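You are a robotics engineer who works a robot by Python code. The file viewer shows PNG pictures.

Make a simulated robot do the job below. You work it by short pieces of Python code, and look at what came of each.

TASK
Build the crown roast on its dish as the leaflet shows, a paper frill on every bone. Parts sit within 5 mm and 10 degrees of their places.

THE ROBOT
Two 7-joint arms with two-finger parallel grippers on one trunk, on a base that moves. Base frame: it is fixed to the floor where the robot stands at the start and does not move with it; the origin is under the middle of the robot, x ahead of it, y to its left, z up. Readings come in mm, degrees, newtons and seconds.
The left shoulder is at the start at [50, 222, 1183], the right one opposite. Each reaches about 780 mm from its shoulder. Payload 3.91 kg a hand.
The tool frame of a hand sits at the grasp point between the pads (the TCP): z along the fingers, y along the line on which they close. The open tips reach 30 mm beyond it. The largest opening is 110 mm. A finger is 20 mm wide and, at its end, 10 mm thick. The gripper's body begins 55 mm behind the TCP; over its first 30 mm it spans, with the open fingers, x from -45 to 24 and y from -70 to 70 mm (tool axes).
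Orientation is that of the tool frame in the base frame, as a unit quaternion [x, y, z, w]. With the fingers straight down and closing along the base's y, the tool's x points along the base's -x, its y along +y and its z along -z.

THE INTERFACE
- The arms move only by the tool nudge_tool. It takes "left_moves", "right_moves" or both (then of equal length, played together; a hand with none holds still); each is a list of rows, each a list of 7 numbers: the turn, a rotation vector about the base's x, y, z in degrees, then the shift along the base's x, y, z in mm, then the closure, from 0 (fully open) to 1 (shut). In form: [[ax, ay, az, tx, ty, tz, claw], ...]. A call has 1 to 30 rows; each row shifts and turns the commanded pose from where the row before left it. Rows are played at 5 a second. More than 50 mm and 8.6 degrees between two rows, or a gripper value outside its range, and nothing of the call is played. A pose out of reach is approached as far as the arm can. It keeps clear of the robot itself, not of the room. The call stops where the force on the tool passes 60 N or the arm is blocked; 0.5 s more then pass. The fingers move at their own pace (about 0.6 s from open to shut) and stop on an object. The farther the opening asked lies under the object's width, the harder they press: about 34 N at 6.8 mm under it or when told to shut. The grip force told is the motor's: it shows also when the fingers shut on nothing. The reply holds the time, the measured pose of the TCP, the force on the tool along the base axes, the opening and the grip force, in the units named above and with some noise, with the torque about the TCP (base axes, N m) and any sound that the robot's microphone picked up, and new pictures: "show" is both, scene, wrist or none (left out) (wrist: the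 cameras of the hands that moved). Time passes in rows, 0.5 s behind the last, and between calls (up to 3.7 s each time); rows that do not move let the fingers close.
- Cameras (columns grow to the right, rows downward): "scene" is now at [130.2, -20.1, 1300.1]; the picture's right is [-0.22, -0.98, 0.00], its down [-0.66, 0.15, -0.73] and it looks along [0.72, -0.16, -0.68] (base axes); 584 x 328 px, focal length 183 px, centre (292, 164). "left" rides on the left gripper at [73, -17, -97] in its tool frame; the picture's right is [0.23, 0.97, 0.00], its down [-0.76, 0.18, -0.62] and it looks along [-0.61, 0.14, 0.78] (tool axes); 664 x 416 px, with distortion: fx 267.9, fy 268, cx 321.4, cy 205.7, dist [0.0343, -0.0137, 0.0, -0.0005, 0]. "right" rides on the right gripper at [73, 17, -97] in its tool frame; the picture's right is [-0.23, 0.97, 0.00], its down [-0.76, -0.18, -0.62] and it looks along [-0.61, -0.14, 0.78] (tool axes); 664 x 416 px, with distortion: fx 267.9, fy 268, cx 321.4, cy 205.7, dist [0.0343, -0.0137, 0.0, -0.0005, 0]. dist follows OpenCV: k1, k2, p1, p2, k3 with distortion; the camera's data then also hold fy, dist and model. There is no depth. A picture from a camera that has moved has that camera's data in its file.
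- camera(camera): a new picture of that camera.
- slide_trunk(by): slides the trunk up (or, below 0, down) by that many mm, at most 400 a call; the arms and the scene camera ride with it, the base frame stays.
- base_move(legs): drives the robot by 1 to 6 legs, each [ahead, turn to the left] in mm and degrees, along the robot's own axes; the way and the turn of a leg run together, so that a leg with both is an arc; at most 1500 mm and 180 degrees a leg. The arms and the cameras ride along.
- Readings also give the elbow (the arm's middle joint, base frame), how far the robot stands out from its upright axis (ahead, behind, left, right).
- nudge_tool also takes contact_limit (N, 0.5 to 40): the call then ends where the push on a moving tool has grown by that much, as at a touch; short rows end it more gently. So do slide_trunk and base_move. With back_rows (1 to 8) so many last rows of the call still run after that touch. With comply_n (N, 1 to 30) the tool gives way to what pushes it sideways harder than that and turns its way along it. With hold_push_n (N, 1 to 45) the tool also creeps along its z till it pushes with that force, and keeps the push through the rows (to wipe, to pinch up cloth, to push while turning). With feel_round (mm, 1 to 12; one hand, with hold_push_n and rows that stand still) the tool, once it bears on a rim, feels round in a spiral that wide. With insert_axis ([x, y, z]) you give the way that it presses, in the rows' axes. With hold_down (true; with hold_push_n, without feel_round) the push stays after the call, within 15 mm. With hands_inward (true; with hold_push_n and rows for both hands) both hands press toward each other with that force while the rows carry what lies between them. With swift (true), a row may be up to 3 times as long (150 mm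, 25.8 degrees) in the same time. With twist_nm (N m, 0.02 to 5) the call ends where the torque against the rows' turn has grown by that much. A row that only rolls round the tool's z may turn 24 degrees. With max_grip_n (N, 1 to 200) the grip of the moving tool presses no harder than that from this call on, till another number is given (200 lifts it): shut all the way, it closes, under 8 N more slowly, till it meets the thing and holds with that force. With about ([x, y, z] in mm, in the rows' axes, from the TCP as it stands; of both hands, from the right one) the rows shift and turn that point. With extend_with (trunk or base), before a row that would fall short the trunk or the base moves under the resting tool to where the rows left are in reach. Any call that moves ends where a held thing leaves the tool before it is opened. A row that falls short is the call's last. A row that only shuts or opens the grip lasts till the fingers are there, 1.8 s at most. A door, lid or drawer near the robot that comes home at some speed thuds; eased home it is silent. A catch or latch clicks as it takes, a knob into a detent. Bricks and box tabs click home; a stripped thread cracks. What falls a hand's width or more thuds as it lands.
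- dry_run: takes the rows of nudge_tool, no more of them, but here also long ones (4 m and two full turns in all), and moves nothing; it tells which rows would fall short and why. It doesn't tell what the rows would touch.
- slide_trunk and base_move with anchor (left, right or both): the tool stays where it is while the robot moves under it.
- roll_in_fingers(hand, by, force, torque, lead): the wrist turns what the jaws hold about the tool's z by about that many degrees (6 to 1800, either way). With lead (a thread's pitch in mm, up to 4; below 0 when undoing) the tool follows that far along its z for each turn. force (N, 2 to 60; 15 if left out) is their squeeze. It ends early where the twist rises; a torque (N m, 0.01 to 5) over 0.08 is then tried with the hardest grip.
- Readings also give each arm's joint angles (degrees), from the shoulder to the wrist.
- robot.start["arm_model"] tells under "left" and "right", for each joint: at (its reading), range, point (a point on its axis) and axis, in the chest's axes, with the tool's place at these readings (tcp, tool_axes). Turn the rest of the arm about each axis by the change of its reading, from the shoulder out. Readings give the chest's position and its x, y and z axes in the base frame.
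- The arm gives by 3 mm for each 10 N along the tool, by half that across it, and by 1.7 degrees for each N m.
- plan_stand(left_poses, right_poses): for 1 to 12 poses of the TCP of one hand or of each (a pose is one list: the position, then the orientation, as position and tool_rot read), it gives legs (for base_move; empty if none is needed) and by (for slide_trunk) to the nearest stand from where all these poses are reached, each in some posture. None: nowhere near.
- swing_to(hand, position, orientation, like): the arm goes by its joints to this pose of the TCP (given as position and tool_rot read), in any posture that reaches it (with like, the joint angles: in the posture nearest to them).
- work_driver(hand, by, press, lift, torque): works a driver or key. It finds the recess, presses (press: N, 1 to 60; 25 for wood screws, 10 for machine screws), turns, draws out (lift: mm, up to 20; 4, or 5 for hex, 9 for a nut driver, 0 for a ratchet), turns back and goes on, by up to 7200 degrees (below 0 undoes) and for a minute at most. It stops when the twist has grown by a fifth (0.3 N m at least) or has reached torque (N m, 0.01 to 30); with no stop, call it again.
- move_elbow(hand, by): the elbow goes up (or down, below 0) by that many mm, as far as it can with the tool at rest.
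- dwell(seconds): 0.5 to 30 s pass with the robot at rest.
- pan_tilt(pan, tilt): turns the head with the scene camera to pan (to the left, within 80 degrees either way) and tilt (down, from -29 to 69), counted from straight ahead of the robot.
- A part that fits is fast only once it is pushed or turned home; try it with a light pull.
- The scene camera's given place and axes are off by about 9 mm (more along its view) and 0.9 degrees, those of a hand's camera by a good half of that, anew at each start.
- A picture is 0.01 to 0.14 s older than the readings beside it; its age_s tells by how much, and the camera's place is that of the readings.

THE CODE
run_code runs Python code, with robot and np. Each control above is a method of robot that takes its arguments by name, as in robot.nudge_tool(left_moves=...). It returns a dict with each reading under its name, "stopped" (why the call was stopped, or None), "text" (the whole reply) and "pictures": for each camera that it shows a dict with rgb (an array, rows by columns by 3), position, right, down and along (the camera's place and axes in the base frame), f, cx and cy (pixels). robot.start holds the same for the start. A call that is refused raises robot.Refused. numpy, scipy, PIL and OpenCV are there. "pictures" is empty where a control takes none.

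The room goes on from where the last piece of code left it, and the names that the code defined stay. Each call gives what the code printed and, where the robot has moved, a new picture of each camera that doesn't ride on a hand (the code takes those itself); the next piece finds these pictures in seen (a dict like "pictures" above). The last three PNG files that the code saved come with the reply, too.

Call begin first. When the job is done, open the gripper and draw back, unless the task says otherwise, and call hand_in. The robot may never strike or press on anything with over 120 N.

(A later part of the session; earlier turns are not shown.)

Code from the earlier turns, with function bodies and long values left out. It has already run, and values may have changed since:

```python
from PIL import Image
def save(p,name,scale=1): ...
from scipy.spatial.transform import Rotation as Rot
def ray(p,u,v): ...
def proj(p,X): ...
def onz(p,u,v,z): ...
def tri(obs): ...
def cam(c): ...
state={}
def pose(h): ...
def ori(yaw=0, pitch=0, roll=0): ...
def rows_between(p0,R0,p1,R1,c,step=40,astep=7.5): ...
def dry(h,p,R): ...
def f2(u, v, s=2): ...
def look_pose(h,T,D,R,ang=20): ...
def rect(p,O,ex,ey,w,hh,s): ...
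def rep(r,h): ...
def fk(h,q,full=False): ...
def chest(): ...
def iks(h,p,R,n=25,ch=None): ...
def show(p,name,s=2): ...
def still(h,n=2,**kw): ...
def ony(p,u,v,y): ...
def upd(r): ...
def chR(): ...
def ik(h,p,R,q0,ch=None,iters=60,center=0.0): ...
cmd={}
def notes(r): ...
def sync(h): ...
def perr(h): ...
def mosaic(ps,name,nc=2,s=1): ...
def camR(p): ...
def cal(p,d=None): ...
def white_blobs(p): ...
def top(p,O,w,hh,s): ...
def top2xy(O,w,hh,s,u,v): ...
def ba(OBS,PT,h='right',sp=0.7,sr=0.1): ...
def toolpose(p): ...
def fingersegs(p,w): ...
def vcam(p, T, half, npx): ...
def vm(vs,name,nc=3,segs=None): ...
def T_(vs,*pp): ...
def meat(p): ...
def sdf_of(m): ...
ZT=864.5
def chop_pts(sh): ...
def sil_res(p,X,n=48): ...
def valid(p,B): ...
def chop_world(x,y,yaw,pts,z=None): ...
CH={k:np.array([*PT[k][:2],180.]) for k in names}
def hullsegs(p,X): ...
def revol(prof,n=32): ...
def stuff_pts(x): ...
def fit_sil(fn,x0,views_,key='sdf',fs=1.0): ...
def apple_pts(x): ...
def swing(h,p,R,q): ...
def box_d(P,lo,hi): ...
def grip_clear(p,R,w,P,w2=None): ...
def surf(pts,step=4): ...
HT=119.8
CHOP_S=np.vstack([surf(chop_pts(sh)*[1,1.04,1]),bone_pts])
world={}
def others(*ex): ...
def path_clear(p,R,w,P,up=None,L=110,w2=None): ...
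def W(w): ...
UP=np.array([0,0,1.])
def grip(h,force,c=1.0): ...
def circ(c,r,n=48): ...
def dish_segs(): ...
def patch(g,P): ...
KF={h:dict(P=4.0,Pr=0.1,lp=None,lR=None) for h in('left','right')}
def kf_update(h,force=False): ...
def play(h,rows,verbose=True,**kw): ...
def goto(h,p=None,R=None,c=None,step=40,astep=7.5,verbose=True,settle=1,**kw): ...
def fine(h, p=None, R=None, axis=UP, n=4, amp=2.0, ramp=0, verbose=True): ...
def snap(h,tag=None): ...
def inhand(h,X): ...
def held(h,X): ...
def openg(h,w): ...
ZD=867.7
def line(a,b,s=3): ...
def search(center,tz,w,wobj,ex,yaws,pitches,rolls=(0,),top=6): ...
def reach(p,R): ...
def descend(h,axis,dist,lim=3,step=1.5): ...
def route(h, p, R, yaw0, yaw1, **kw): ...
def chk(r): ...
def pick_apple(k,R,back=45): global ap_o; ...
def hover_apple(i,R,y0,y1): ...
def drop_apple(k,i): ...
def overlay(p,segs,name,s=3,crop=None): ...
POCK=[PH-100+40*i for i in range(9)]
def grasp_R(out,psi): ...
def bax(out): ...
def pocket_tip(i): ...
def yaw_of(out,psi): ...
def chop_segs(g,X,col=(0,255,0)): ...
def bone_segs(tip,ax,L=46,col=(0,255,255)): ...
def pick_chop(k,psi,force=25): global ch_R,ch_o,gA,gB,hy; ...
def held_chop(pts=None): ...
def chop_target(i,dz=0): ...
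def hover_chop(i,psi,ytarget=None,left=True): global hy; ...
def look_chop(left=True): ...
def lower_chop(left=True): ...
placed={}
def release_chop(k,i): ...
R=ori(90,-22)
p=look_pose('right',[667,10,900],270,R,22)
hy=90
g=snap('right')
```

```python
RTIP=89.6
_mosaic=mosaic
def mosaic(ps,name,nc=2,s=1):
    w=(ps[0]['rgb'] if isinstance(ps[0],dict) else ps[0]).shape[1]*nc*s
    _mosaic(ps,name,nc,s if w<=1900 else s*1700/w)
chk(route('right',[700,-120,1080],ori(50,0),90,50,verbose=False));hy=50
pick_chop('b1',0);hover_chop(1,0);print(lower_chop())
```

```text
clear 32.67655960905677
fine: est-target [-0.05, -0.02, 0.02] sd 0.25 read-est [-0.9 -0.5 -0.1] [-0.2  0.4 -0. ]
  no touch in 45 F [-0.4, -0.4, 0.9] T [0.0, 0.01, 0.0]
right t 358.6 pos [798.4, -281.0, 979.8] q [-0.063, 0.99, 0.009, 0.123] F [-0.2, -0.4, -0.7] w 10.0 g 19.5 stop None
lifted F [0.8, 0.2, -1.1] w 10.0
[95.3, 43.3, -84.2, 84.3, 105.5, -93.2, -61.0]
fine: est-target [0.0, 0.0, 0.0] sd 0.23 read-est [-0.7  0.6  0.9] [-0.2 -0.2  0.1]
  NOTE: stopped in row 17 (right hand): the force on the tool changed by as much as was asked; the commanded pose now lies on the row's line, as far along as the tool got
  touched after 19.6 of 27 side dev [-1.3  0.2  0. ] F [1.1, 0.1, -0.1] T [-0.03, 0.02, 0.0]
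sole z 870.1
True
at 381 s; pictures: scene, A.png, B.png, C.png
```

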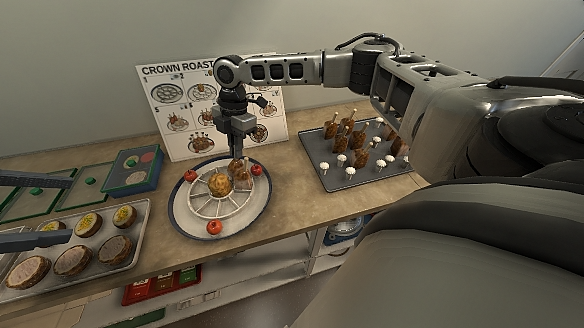

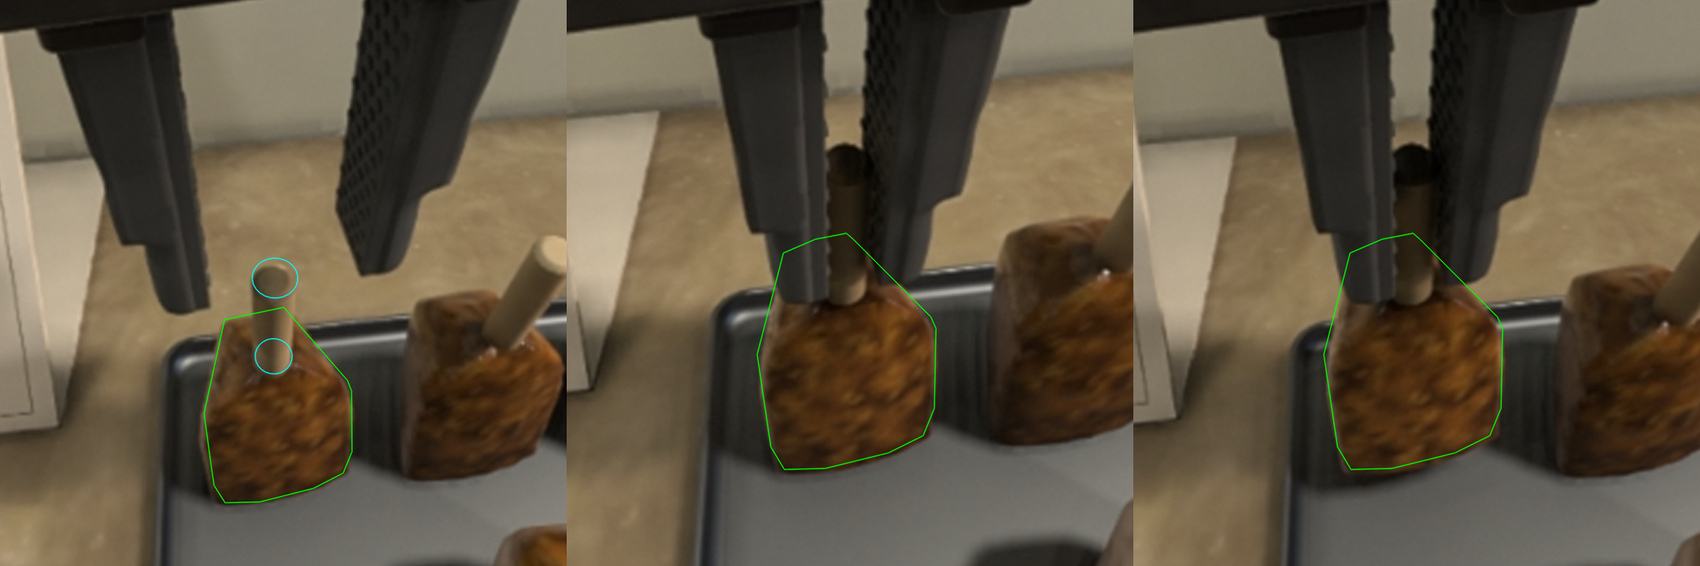

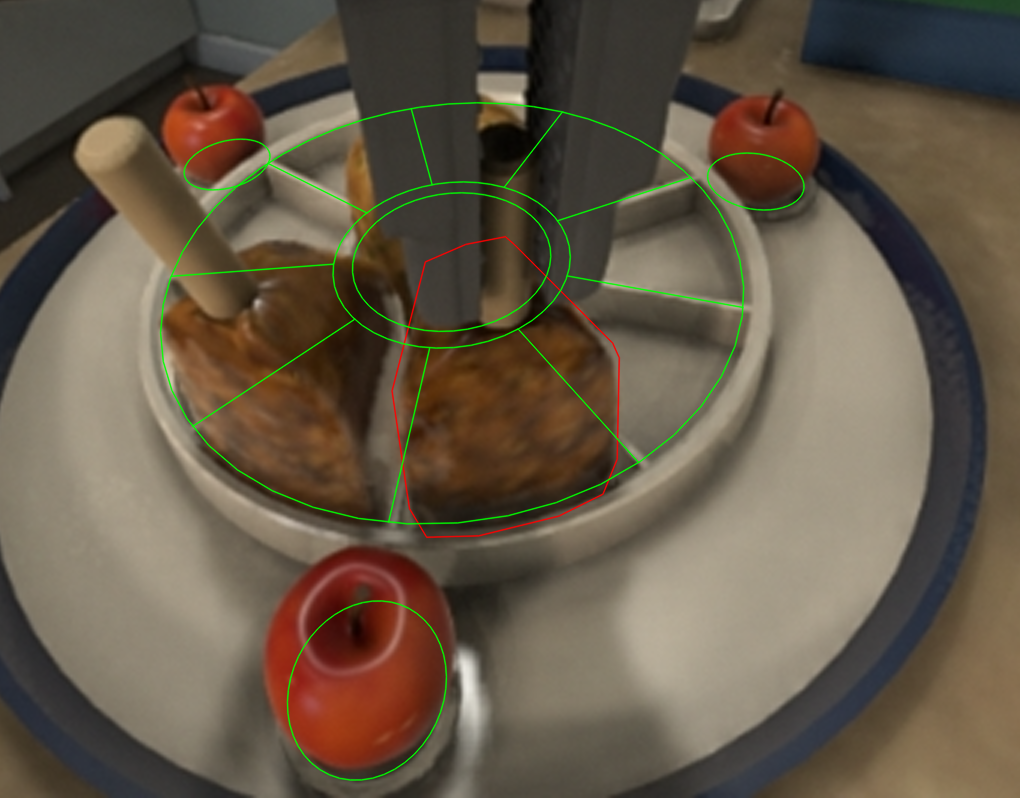

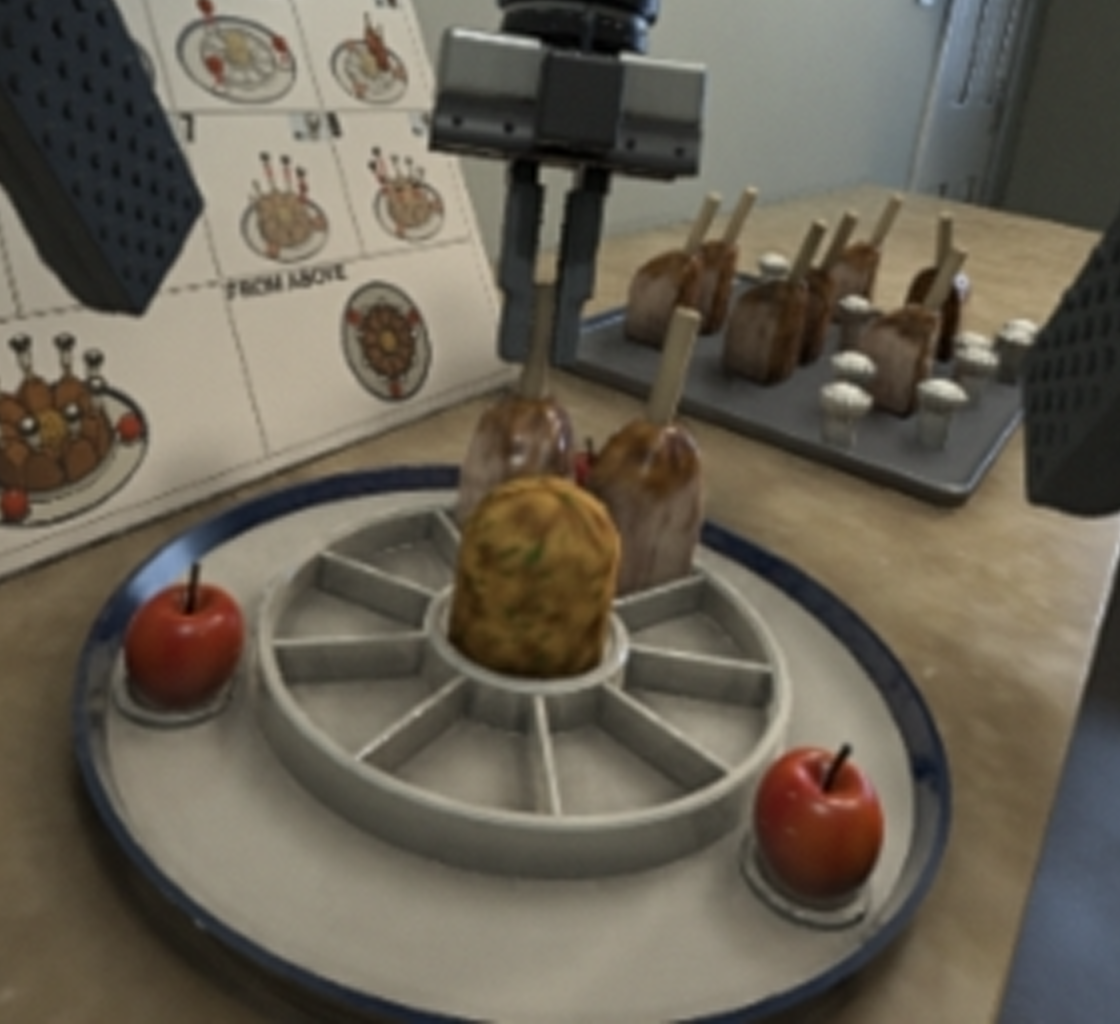

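```python
ZD=869.0
release_chop('b1',1)
pick_chop('b2',0);hover_chop(2,0);print(lower_chop())
```

```text
clear 33.30934489537562
fine: est-target [0.0, 0.0, 0.0] sd 0.26 read-est [-0.8 -1.7 -1. ] [ 0.1 -0.  -0.1]
  no touch in 45 F [0.6, 0.1, -0.2] T [0.0, 0.0, 0.0]
right t 396.3 pos [798.6, -350.6, 979.8] q [-0.048, 0.991, 0.007, 0.122] F [0.4, 0.0, 0.6] w 10.5 g 20.4 stop None
lifted F [-0.1, 0.5, -1.1] w 10.5
[89.8, 22.5, -74.0, 55.2, 94.3, -107.8, -108.8]
fine: est-target [0.03, 0.1, 0.01] sd 0.23 read-est [ 0.7  1.3 -0.1] [ 0.1  0.2 -0.2]
  NOTE: stopped in row 10 (right hand): the force on the tool changed by as much as was asked; the commanded pose now lies on the row's line, as far along as the tool got
  touched after 12.3 of 27 side dev [-0.7 -0.4  0. ] F [-0.9, 0.5, -2.0] T [0.03, 0.08, -0.05]
sole z 878.7
False
at 416 s; pictures: scene, A.png, B.png, C.png
```

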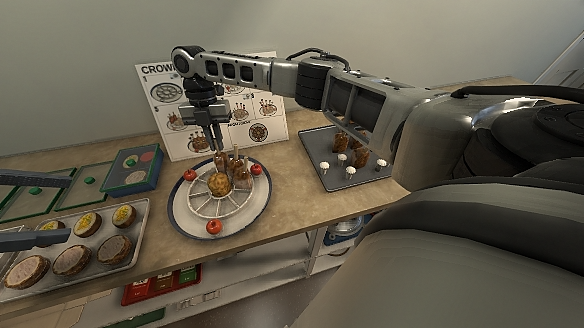

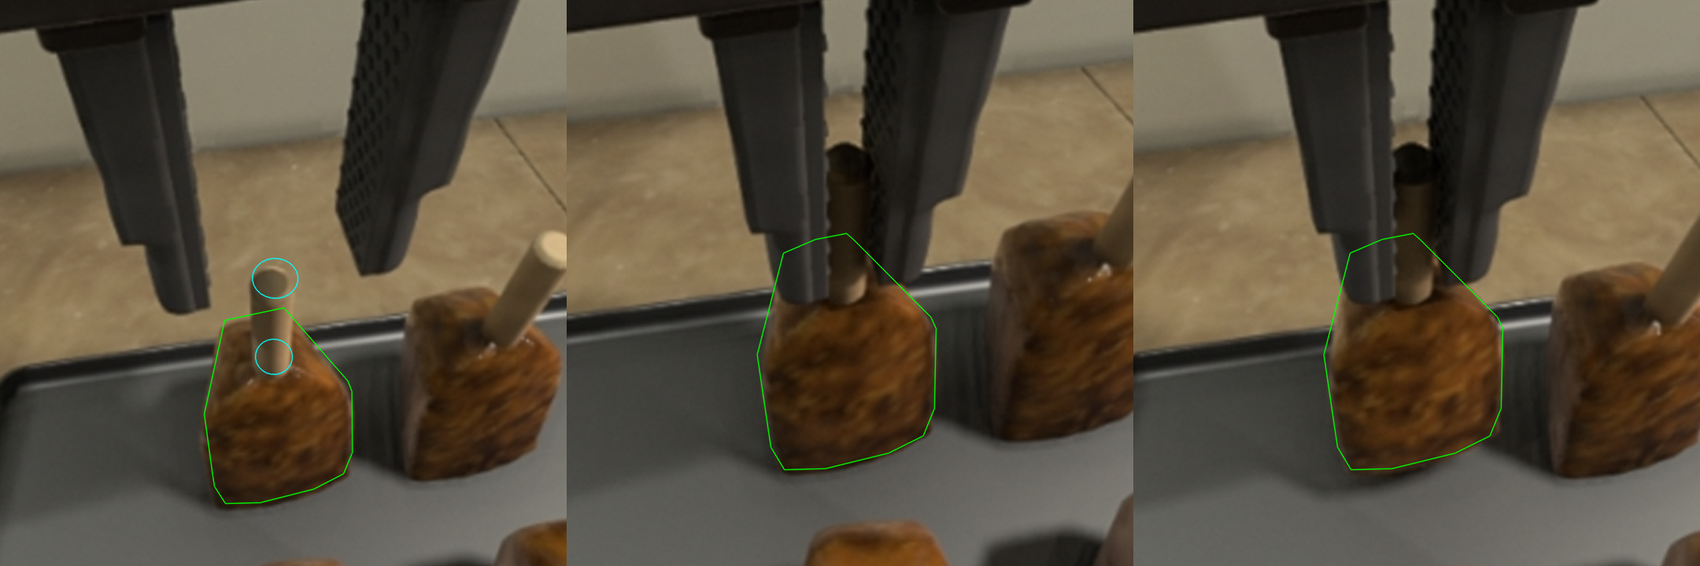

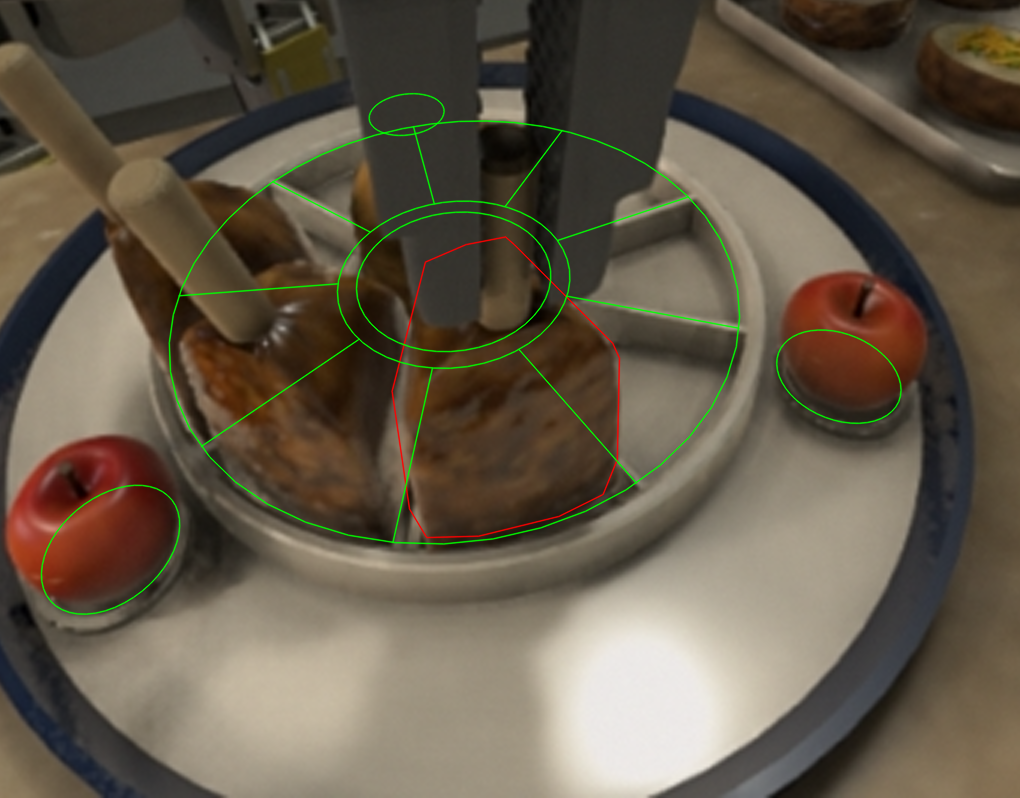

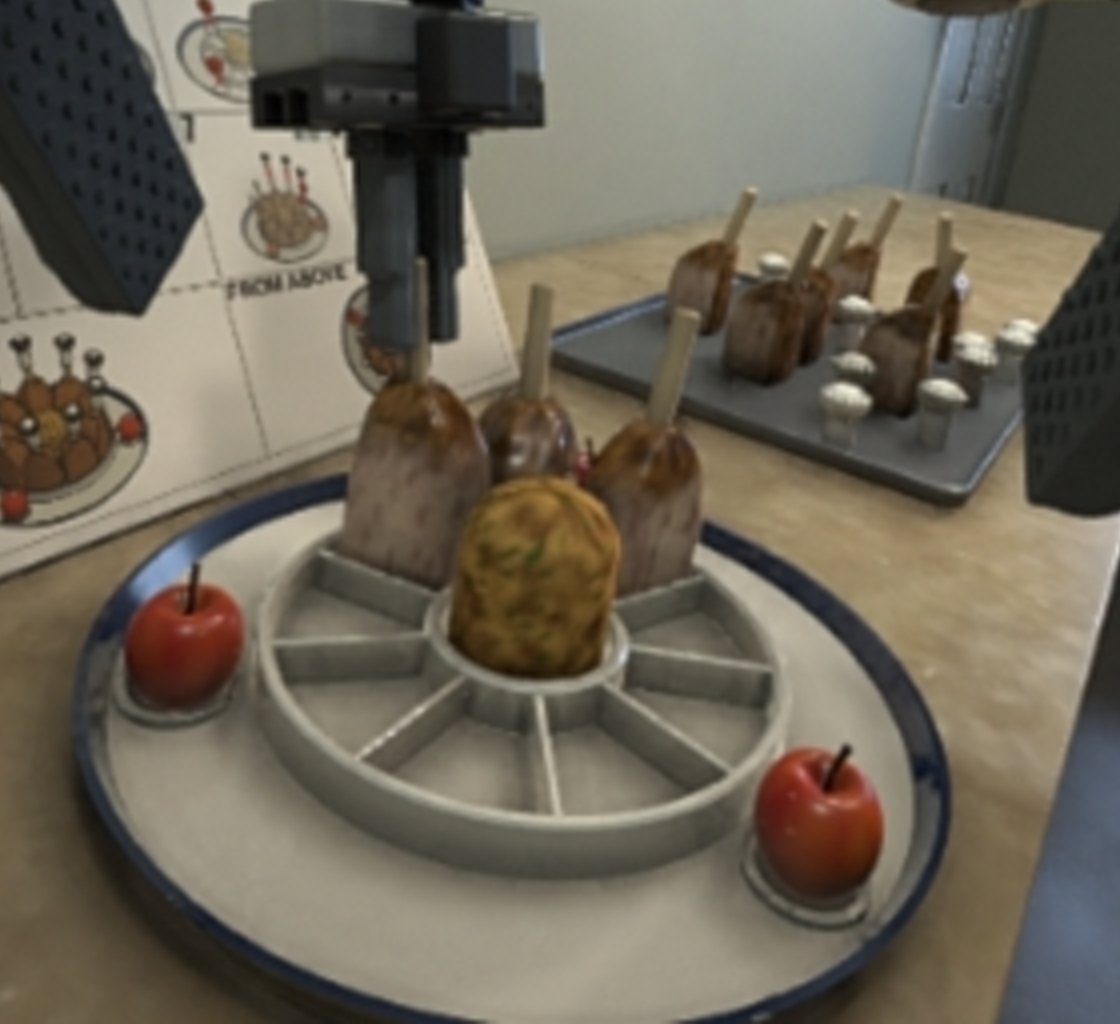

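```python
def feel(t=1.5):
    r=upd(robot.dwell(seconds=t));print('mean F',r['right_force'],'T',r['right_torque']);return r
feel()
r=goto('right',cmd['right'][0]+[0,0,4],verbose=False);feel()
```

```text
mean F [-1.5, 0.1, -0.1] T [0.05, 0.16, -0.02]
mean F [0.0, 0.0, -0.7] T [-0.02, 0.1, 0.0]
at 420 s; pictures: scene
```

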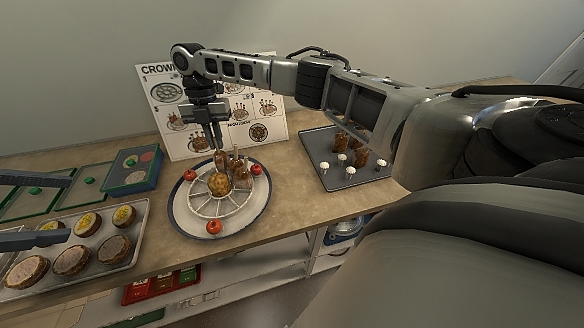

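```python
a=np.radians(POCK[2]);u=np.array([np.cos(a),np.sin(a),0])
r=goto('right',cmd['right'][0]-1.2*u+[0,0,2],verbose=False);feel()
r=descend('right',-UP,21,lim=2.5,step=1.5);print(held('right',ch_o));feel();look_chop()
```

```text
mean F [0.0, -0.3, -1.9] T [0.0, 0.0, 0.0]
  NOTE: stopped in row 11 (right hand): the force on the tool changed by as much as was asked; the commanded pose now lies on the row's line, as far along as the tool got
  touched after 13.7 of 21 side dev [0.3 1.1 0. ] F [0.1, -0.4, -0.1] T [0.02, 0.03, 0.01]
[754.5  45.4 871.2]
mean F [0.4, 0.3, -0.3] T [-0.04, 0.02, 0.03]
at 426 s; pictures: scene, B.png, C.png
```

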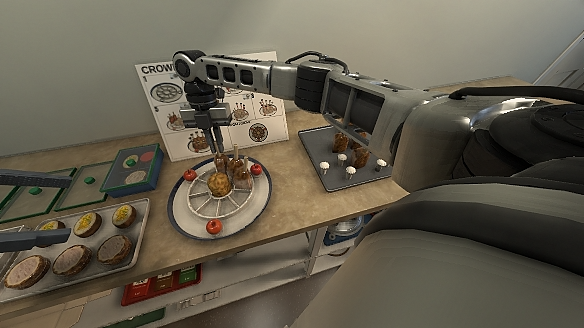

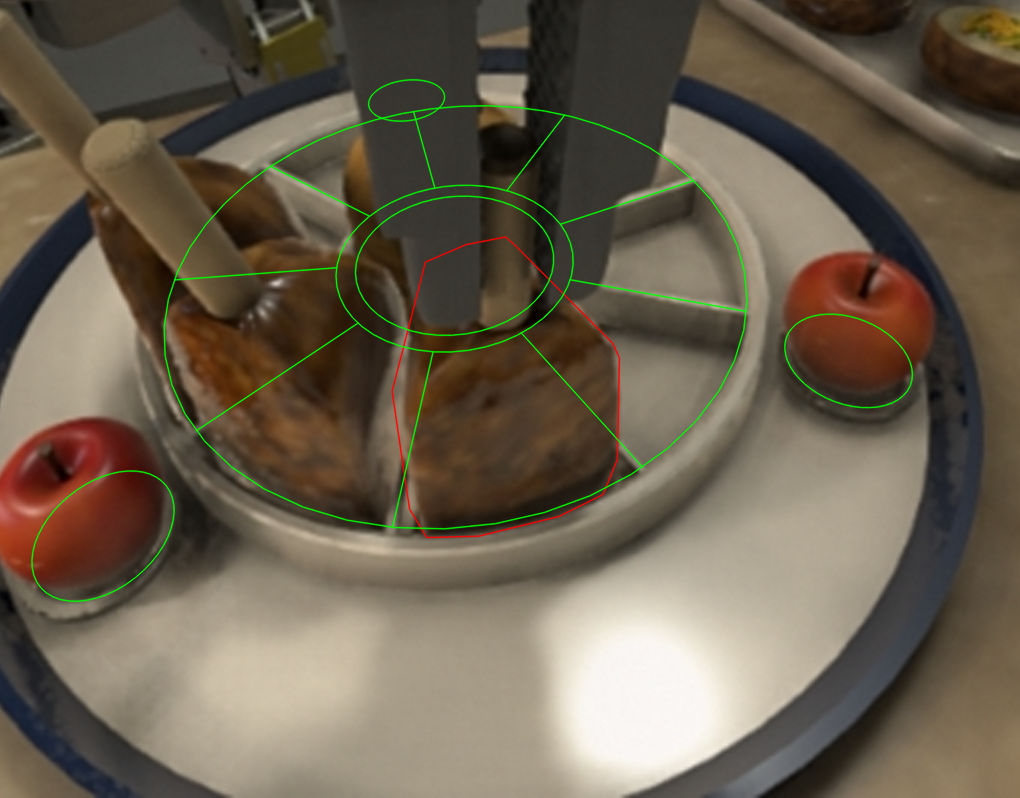

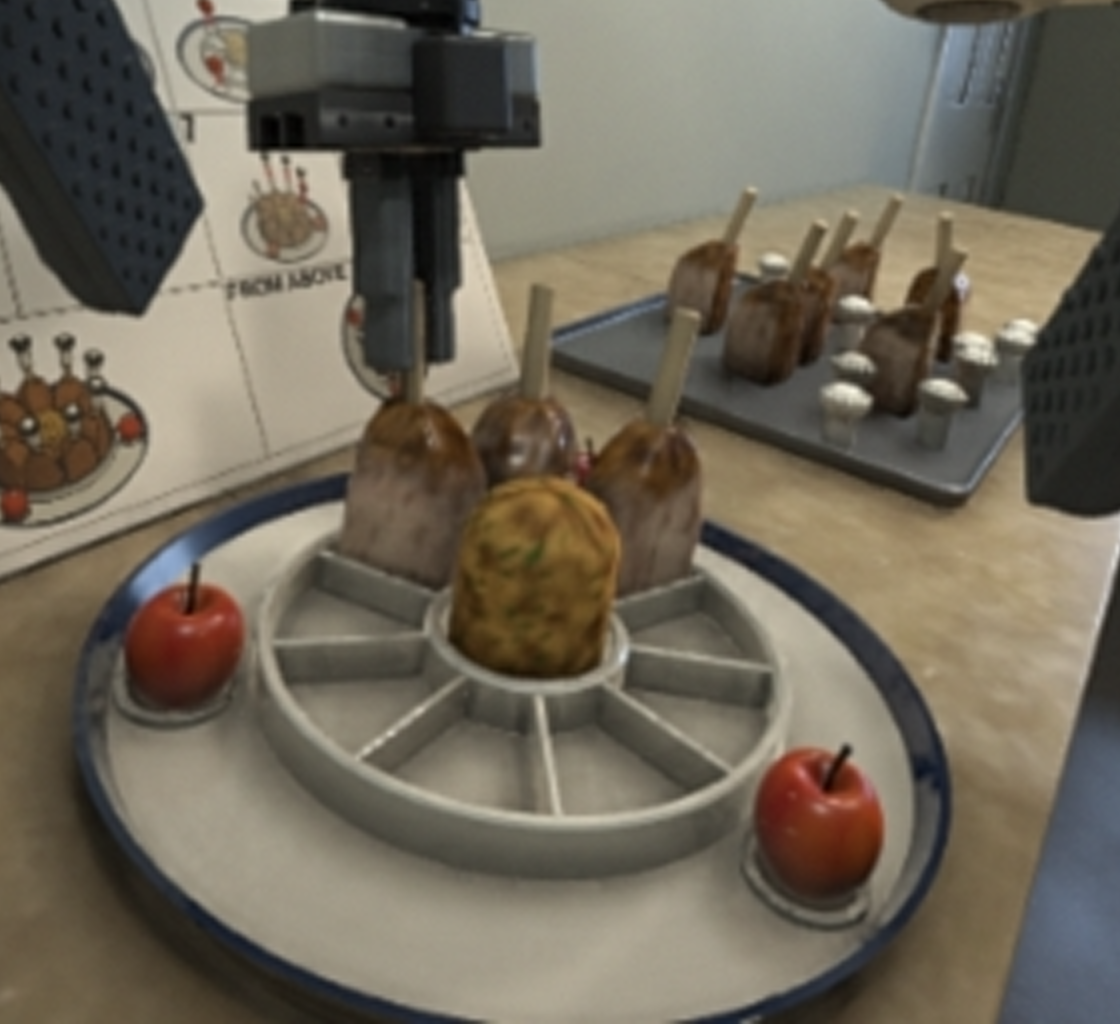

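```python
RTIP=88.8
def lower_chop(left=True):
    r=descend('right',-UP,26,lim=2.5,step=1.5);z=held('right',ch_o)[2];print('sole z',round(z,1));feel(1.0)
    look_chop(left);return bool(r['stopped']) and abs(z-870)<2.2
release_chop('b2',2)
pick_chop('b3',0);hover_chop(3,0);print(lower_chop())
```

```text
clear 43.54817902536138
fine: est-target [0.01, 0.13, 0.14] sd 0.25 read-est [0.2 0.9 0.3] [-0.3 -0.1 -0.1]
  no touch in 45 F [-0.1, -0.8, -0.9] T [-0.03, -0.03, -0.01]
right t 442.4 pos [799.2, -419.1, 980.8] q [-0.053, 0.991, 0.003, 0.123] F [0.7, 0.0, -0.2] w 10.5 g 20.3 stop None
lifted F [0.1, -1.0, -1.4] w 10.5
[94.0, 3.4, -81.0, 32.1, 90.3, -111.0, -153.9]
fine: est-target [0.0, 0.0, 0.0] sd 0.23 read-est [-0.7  0.1  1.2] [-0.2 -0.  -0.1]
  NOTE: stopped in row 17 (right hand): the force on the tool changed by as much as was asked; the commanded pose now lies on the row's line, as far along as the tool got
  touched after 21.8 of 26 side dev [-0.6 -1.1  0. ] F [0.3, 0.2, -0.1] T [-0.01, -0.03, 0.03]
sole z 869.2
mean F [-0.7, 0.2, 0.2] T [-0.01, -0.01, 0.02]
True
at 467 s; pictures: scene, A.png, B.png, C.png
```

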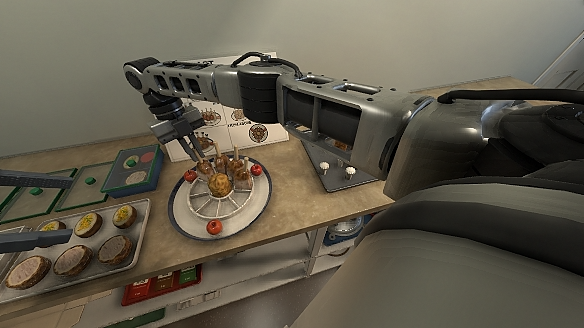

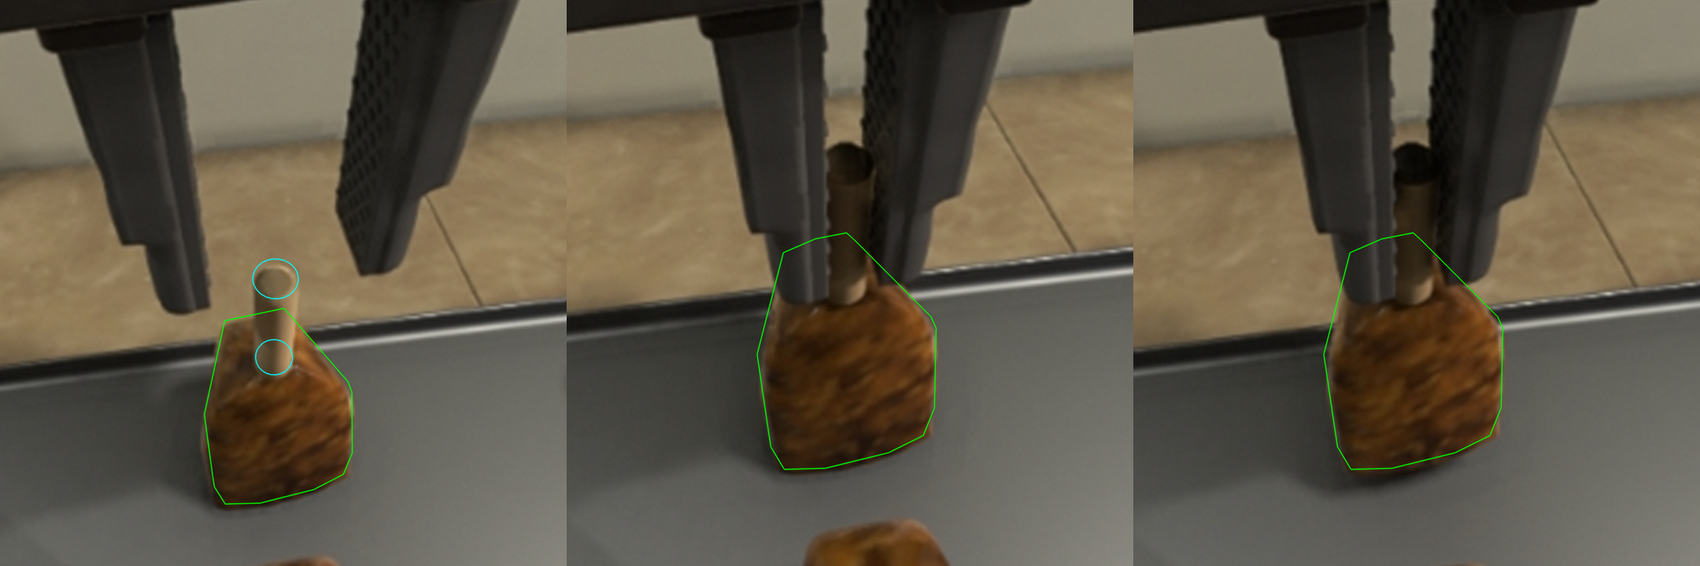

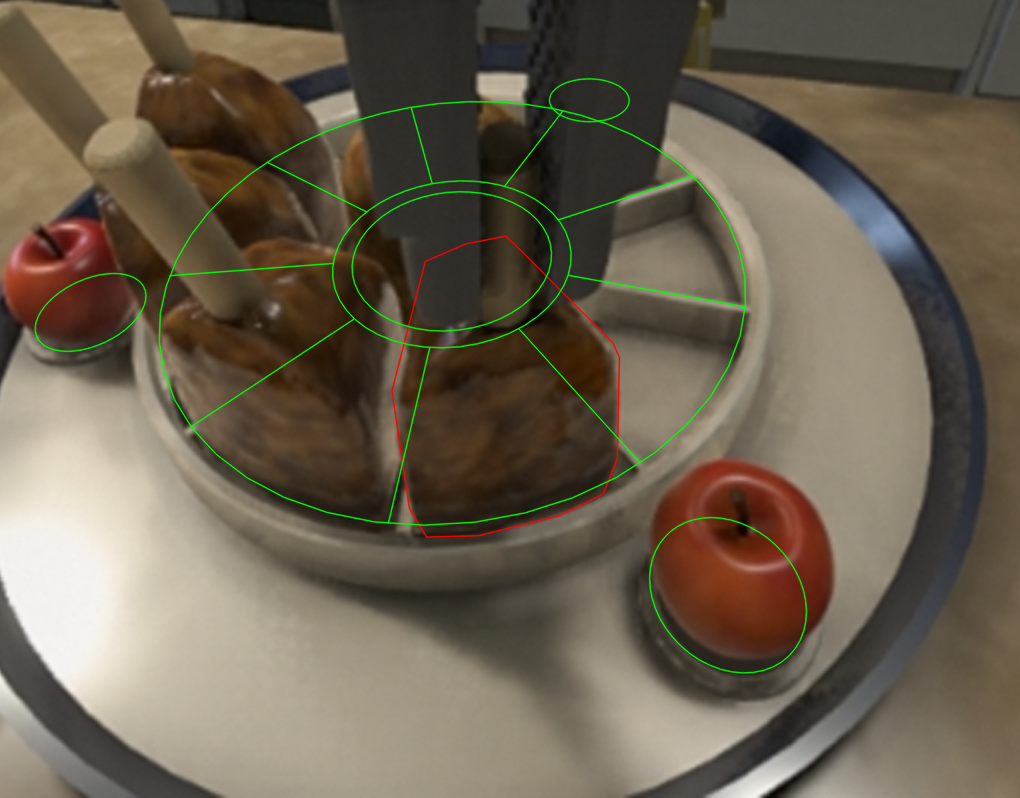

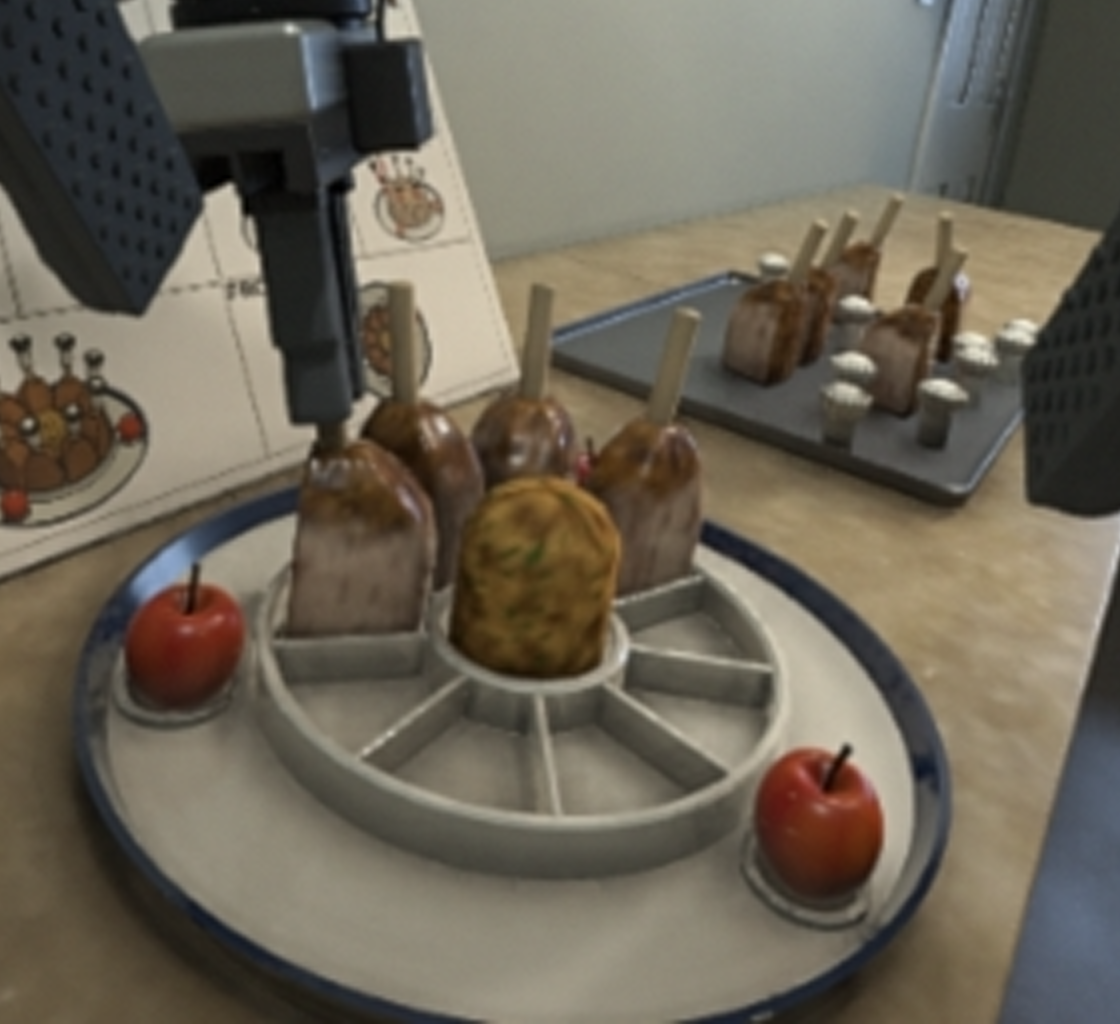

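```python
def release_chop(k,i):
    ax=bax(POCK[i]);tip=held_chop(np.array([[0,0,HT]]))[0];placed[i]=tip
    world[k]=held_chop(CHOP_S)
    openg('right',30)
    chk(goto('right',cmd['right'][0]+UP*50,step=10,verbose=False))
    g=snap('right','after%d'%i)
    chk(goto('right',cmd['right'][0]*[1,1,0]+[0,0,1070],step=25,verbose=False))
release_chop('b3',3)
chk(goto('left',[525,345,1070],ori(-68,46)));fine('left',n=2,ramp=1.5)
for k,i in(('b9',4),('b5',5)):
    R=grasp_R(CH[k][2],180);p=np.r_[CH[k][:2],ZT+HT];print(k,yaw_of(CH[k][2],180),reach(p,R),reach(p+[0,0,130],R))
    R=grasp_R(POCK[i],180);print(i,yaw_of(POCK[i],180),reach(pocket_tip(i),R),reach(pocket_tip(i)+[0,0,127],R))
chk(route('right',[700,-100,1080],ori(130,0),hy,130,verbose=False));hy=130
pick_chop('b9',180)
```

```text
left t 470.7 pos [526.0, 343.0, 1074.6] q [0.514, 0.762, -0.219, 0.327] F [0.1, -0.1, 0.2] w 110.3 g 0.1 stop None
fine: est-target [0.0, 0.0, 0.0] sd 0.28 read-est [ 1.2  0.5 -2. ] [-0.   0.1 -0. ]
b9 71.26424152830836 (array([ 58.4, 106.1, -77.8,  91.4,  85.9, -78.8, -57.6]), np.float64(36.184029958496566), np.float64(71.26424152830837)) (array([ 46.9, 112.2, -49.7,  90.2,  92.6, -95.9, -62.8]), np.float64(19.129595895180614), np.float64(71.26424152830837))
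4 69.65 (array([ 86.4,  -1.7, -94.2,  40.6,  90.4, -98.6,  -1.7]), np.float64(16.369609688881), np.float64(69.65000000000002)) (array([ 101.2,   -3. ,  -97.3,   37.8,  102.2, -108.1,   -3.6]), np.float64(6.927749578621928), np.float64(69.65000000000002))
b5 176.43125287948385 (array([  61.8,   99.7,  -75.5,  112.2,   78.9,  -65.9, -134.2]), np.float64(31.813817551010644), np.float64(536.4312528794838)) (array([  75.2,   99.2,  -61.7,  110.9,   87.9,  -91.4, -138.8]), np.float64(23.552622531287213), np.float64(536.4312528794838))
5 109.65 (array([  90.7,    3.8, -100.7,   68.8,   89.9,  -93.6,  -19.3]), np.float64(21.420003048330358), np.float64(109.65)) (array([ 107.7,    3.2, -101.8,   67.1,  105.1, -100.3,  -22.7]), np.float64(14.741024744939978), np.float64(109.65))
clear 31.75984004884936
fine: est-target [0.0, 0.0, 0.0] sd 0.26 read-est [-0.3  1.8 -1.8] [-0.   0.1  0.2]
  no touch in 45 F [-0.6, -1.1, 0.0] T [-0.01, 0.01, 0.02]
right t 487.8 pos [671.2, -523.2, 979.1] q [-0.58, 0.806, -0.071, -0.1] F [-0.3, 0.4, -0.4] w 10.1 g 20.9 stop None
lifted F [-0.2, 0.2, -1.4] w 10.1
at 490 s; pictures: scene, A.png
```

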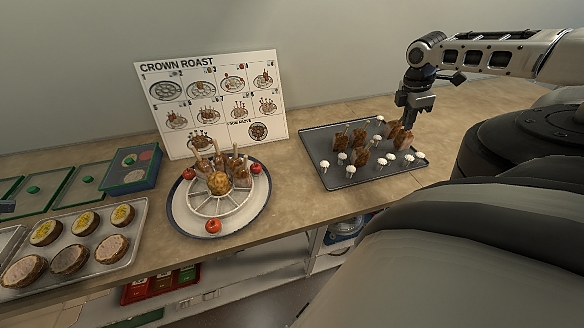

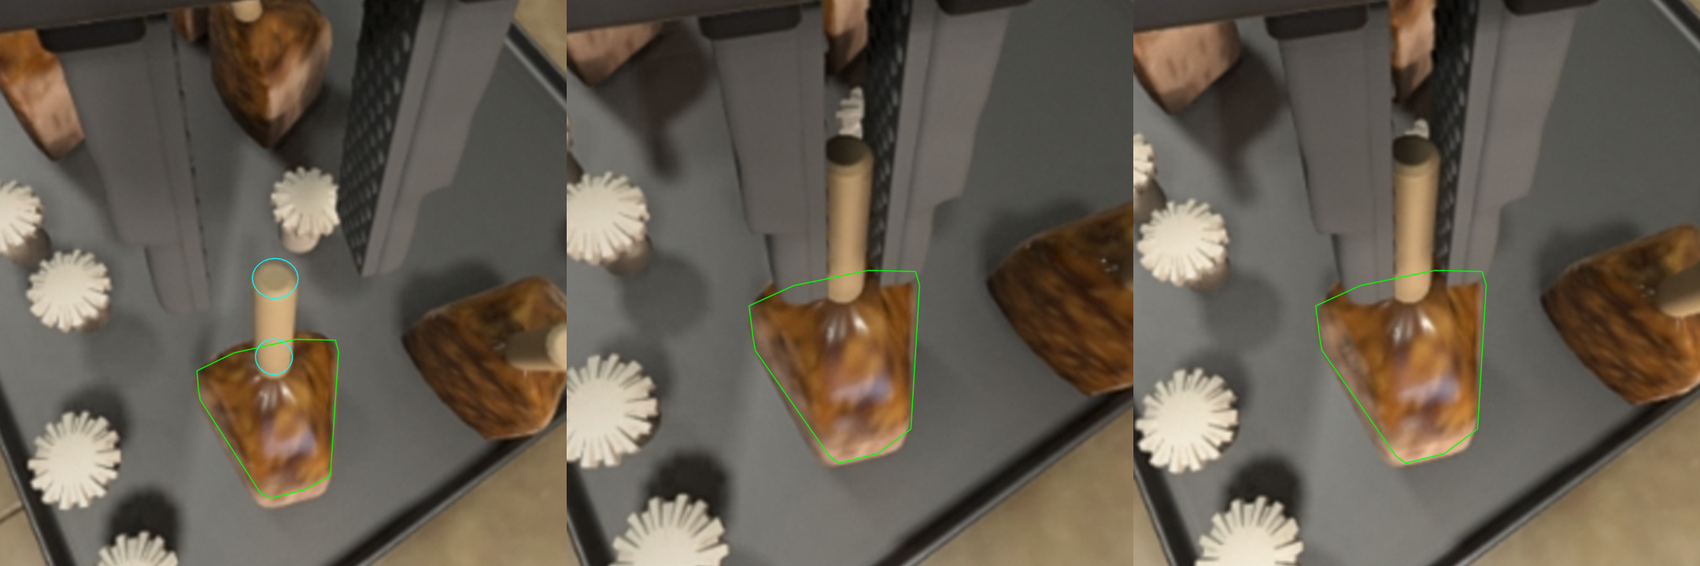

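```python
def look_chop(left=True):
    g=snap('right');overlay(g,chop_segs(g,held_chop(),(255,0,0))+dish_segs(),'B.png',3,(180,150,520,416))
    if left: gl=snap('left');overlay(gl,[],'C.png',4,(220,200,460,416))
hover_chop(4,180);print(lower_chop())
```

```text
NOTE: right hand out of reach, approached as far as the arm can: row 18 (row 18: joint 1, 2 at its end (1 is at the shoulder); short by 21.0 mm and 0.0 degrees)
right t 496.6 pos [690.0, -22.1, 1113.1] q [-0.569, 0.814, -0.067, -0.097] F [0.9, -0.8, -0.5] w 10.1 g 20.4 stop None
Traceback (most recent call last):
  File "code59", line 5, in <module>
    hover_chop(4,180);print(lower_chop())
    ~~~~~~~~~~^^^^^^^
  File "code50", line 9, in hover_chop
    chk(route('right',[*p[:2],1115],R,hy,y,step=30,astep=6,verbose=False));hy=y
    ~~~^^^^^^^^^^^^^^^^^^^^^^^^^^^^^^^^^^^^^^^^^^^^^^^^^^^^^^^^^^^^^^^^^^^
  File "code43", line 22, in chk
    if r['bad']: raise RuntimeError('move fell short or was stopped')
                 ^^^^^^^^^^^^^^^^^^^^^^^^^^^^^^^^^^^^^^^^^^^^^^^^^^^^
RuntimeError: move fell short or was stopped
at 497 s; pictures: scene
```

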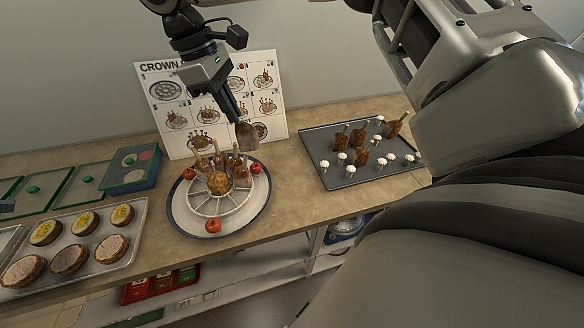

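```python
r=still('right',2);print(r['text'])
print(iks('right',*cmd['right'],n=30))
```

```text
time_s: 497.0
left_position: [527.2, 343.6, 1071.7]
left_tool_rot: [0.514, 0.762, -0.22, 0.326]
left_force: [-0.2, 0.3, -0.5]
left_mean force: [0.43, -0.16, 0.09]
left_torque: [0.02, 0.01, 0.03]
left_gripper_width: 110.3
left_grasp_force: 0.0
left_joint angles: [83.3, 59.4, -83.9, 89.6, -50.3, 71.4, 109.1]
left_elbow: [186.6, 470.5, 1204.1]
right_position: [690.2, -22.0, 1112.9]
right_tool_rot: [-0.57, 0.813, -0.068, -0.097]
right_force: [-0.8, 0.0, -0.7]
right_mean force: [-0.13, 0.26, -0.72]
right_torque: [0.0, 0.02, -0.01]
right_gripper_width: 10.1
right_grasp_force: 20.3
right_joint angles: [-65.9, 146.7, 69.2, 87.4, 111.6, -98.0, 5.1]
right_elbow: [613.6, -250.0, 1319.0]
right joints allow a turn about the tool's z of: [160.0, -170.0]
trunk travel left (down, up): [-464.0, 19.0]
robot x, y, heading: [193.8, -44.2, 25.8]
stands out: [543.0, 293.0, 531.0, 441.0]
chest position: [193.8, -45.1, 1220.7]
chest axes: [[0.9016, 0.4326, 0.0], [-0.4326, 0.9016, 0.0001], [0.0, 0.0, 1.0]]
head pan, tilt: [-41.9, 48.0]
stops so far: 1
[(array([ 110.9,   34.1, -105.9,   87.7,  108.9, -100.5,    6.5]), np.float64(14.457713762470846), array([ 618.8, -255.2, 1307.2]))]
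at 497 s; pictures: scene
```

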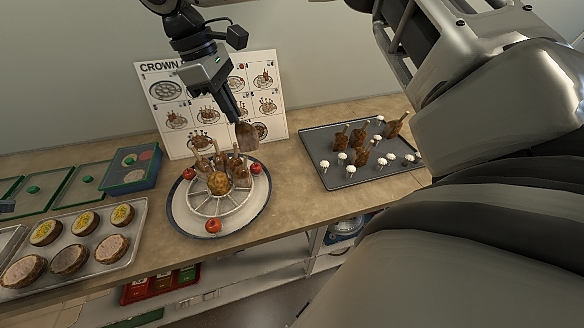

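```python
R=cmd['right'][1]
r=goto('right',[590,-265,1125],R,step=25);q0=np.array(r['right_joint angles']);print(q0,r['right_elbow'])
def fkw(h,q):
    P,Rm=fk(h,q);return chR().apply(P)+chest(),chR()*Rot.from_matrix(Rm)
for qs in([95,80,-70,120,100,-95,-10],[80,80,-55,120,100,-95,-10],[110,80,-85,120,100,-95,-10]):
    q1,e,m,el=ik('right',*cmd['right'],qs);print(q1,round(e,2),m,el)
    print([ (np.round(fkw('right',q0+(q1-q0)*t)[0]-cmd['right'][0]).tolist(),round(np.degrees((fkw('right',q0+(q1-q0)*t)[1]*R.inv()).magnitude()))) for t in(0.25,0.5,0.75)])
```

```text
right t 499.9 pos [589.0, -264.2, 1127.4] q [-0.569, 0.813, -0.069, -0.098] F [-0.4, 0.1, -0.5] w 10.1 g 21.0 stop None
[ -25.9   93.9   44.7  129.8  104.8 -115.8   -0.8] [487.9, -479.3, 1244.6]
[ 100.1   87.1  -79.9  129.8  103.7 -115.     0.2] 31.16 0.0 [ 492.6 -476.3 1232.4]
[([-1.0, -7.0, -1.0], 2), ([-1.0, -4.0, -5.0], 4), ([1.0, 4.0, -6.0], 4)]
[  88.    86.9  -67.5  129.8  103.5 -115.     0.4] 37.02 0.0 [ 493.6 -475.7 1229.3]
[([-1.0, -6.0, -1.0], 2), ([-1.0, -3.0, -4.0], 4), ([1.0, 5.0, -5.0], 5)]
[ 113.5   87.1  -93.7  129.8  103.9 -115.     0. ] 25.23 0.0 [ 491.5 -476.9 1235.5]
[([-2.0, -8.0, -1.0], 3), ([-2.0, -4.0, -5.0], 4), ([0.0, 4.0, -6.0], 4)]
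at 500 s; pictures: scene
```

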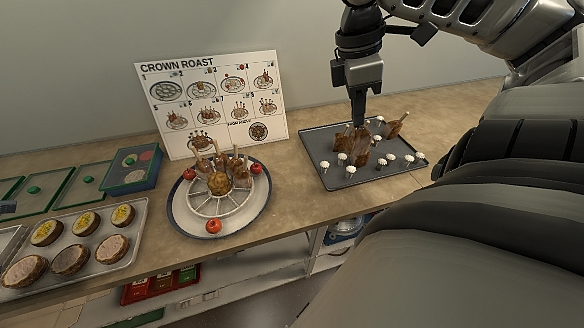

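```python
pt=np.array([620,-200,1105.]);q1,e,m,el=ik('right',pt,R,[88,75,-70,120,100,-105,0]);print(q1,e,m)
print([np.round(fkw('right',q0+(q1-q0)*t)[0]).tolist() for t in(0.2,0.4,0.6,0.8)])
assert e<1
r=upd(robot.swing_to(hand='right',position=list(map(float,pt)),orientation=list(map(float,R.as_quat())),like=list(map(float,q1))));notes(r);rep(r,'right');print(r['right_joint angles'])
cmd['right']=(pt,R);KF['right'].update(P=1.0,Pr=0.05,lp=None,lR=None)
fine('right',n=2,ramp=1.5);hy=70
g=snap('right');overlay(g,chop_segs(g,held_chop()),'A.png',3,(230,130,470,370));
```

```text
[  90.9   72.5  -76.9  122.8   99.7 -115.     7.4] 0.7141552908780684 0.0
[[590.0, -270.0, 1115.0], [594.0, -259.0, 1102.0], [600.0, -237.0, 1094.0], [609.0, -213.0, 1095.0]]
Traceback (most recent call last):
  File "code62", line 5, in <module>
    r=upd(robot.swing_to(hand='right',position=list(map(float,pt)),orientation=list(map(float,R.as_quat())),like=list(map(float,q1))));notes(r);rep(r,'right');print(r['right_joint angles'])
          ~~~~~~~~~~~~~~^^^^^^^^^^^^^^^^^^^^^^^^^^^^^^^^^^^^^^^^^^^^^^^^^^^^^^^^^^^^^^^^^^^^^^^^^^^^^^^^^^^^^^^^^^^^^^^^^^^^^^^^^^^^^
Refused: it found no way there; nothing moved
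at 500 s; pictures: scene
```

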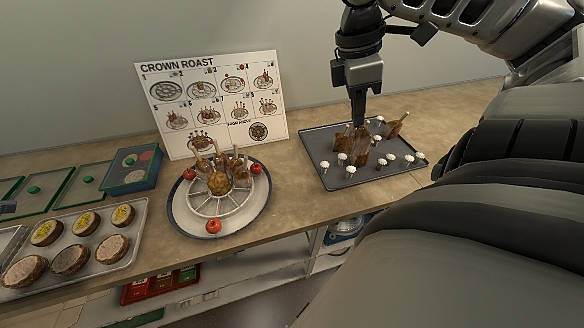

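```python
Rv=ori(70,2)
r=goto('right',[610,-225,1115],Rv,step=15,astep=4);q0=np.array(r['right_joint angles']);print(q0)
pt=np.array([625,-200,1115.]);q1,e,m,el=ik('right',pt,Rv,[88,75,-70,120,100,-100,0]);print(q1,e,m)
print([np.round(fkw('right',q0+(q1-q0)*t)[0]).tolist() for t in(0.2,0.4,0.6,0.8)])
assert e<1 and m>4
r=upd(robot.swing_to(hand='right',position=list(map(float,pt)),orientation=list(map(float,Rv.as_quat())),like=list(map(float,q1))));notes(r);rep(r,'right');print(r['right_joint angles'])
cmd['right']=(pt,Rv);KF['right'].update(P=1.0,Pr=0.05,lp=None,lR=None)
fine('right',n=2,ramp=1.5);hy=70
g=snap('right');overlay(g,chop_segs(g,held_chop()),'A.png',3,(230,130,470,370));
```

```text
right t 501.5 pos [609.6, -222.9, 1115.0] q [-0.573, 0.819, 0.009, 0.013] F [-0.4, 0.0, -1.0] w 10.1 g 20.5 stop None
[ -25.9   91.6   44.2  129.6  103.  -101.1   -2.4]
[  88.1   82.3  -69.9  126.2  100.8 -102.8    0.9] 2.1720642515968404e-05 12.239621726070311
[[612.0, -228.0, 1113.0], [614.0, -224.0, 1110.0], [617.0, -215.0, 1108.0], [620.0, -206.0, 1110.0]]
Traceback (most recent call last):
  File "code63", line 7, in <module>
    r=upd(robot.swing_to(hand='right',position=list(map(float,pt)),orientation=list(map(float,Rv.as_quat())),like=list(map(float,q1))));notes(r);rep(r,'right');print(r['right_joint angles'])
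          ~~~~~~~~~~~~~~^^^^^^^^^^^^^^^^^^^^^^^^^^^^^^^^^^^^^^^^^^^^^^^^^^^^^^^^^^^^^^^^^^^^^^^^^^^^^^^^^^^^^^^^^^^^^^^^^^^^^^^^^^^^^^
Refused: it found no way there; nothing moved
at 502 s; pictures: scene
```

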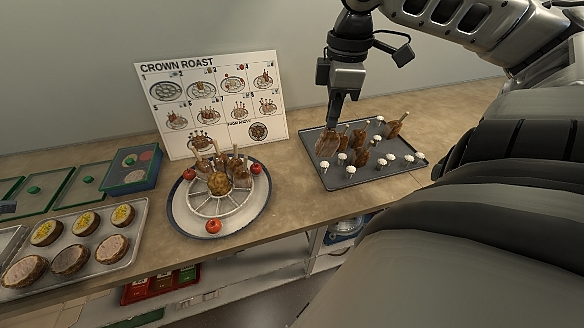

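```python
r=goto('right',[610,-245,1115],Rv,step=10);print(r['right_joint angles'],r['right_elbow'])
r=upd(robot.move_elbow(hand='right',by=-60));notes(r);rep(r,'right');print(r['right_joint angles'],r['right_elbow'])
```

```text
right t 502.6 pos [612.9, -246.6, 1114.4] q [-0.573, 0.819, 0.009, 0.013] F [0.0, -0.4, -1.4] w 10.1 g 20.9 stop None
[-24.4, 86.0, 45.2, 128.7, 100.6, -106.6, -6.3] [473.4, -489.3, 1209.5]
  NOTE: right hand out of reach, approached as far as the arm can: row 1
right t 504.1 pos [612.7, -246.6, 1114.4] q [-0.574, 0.819, 0.009, 0.013] F [-0.5, 0.1, -1.1] w 10.1 g 20.6 stop None
[9.1, 78.7, 16.6, 128.6, 97.7, -115.3, -4.7] [484.6, -473.8, 1170.4]
at 504 s; pictures: scene
```

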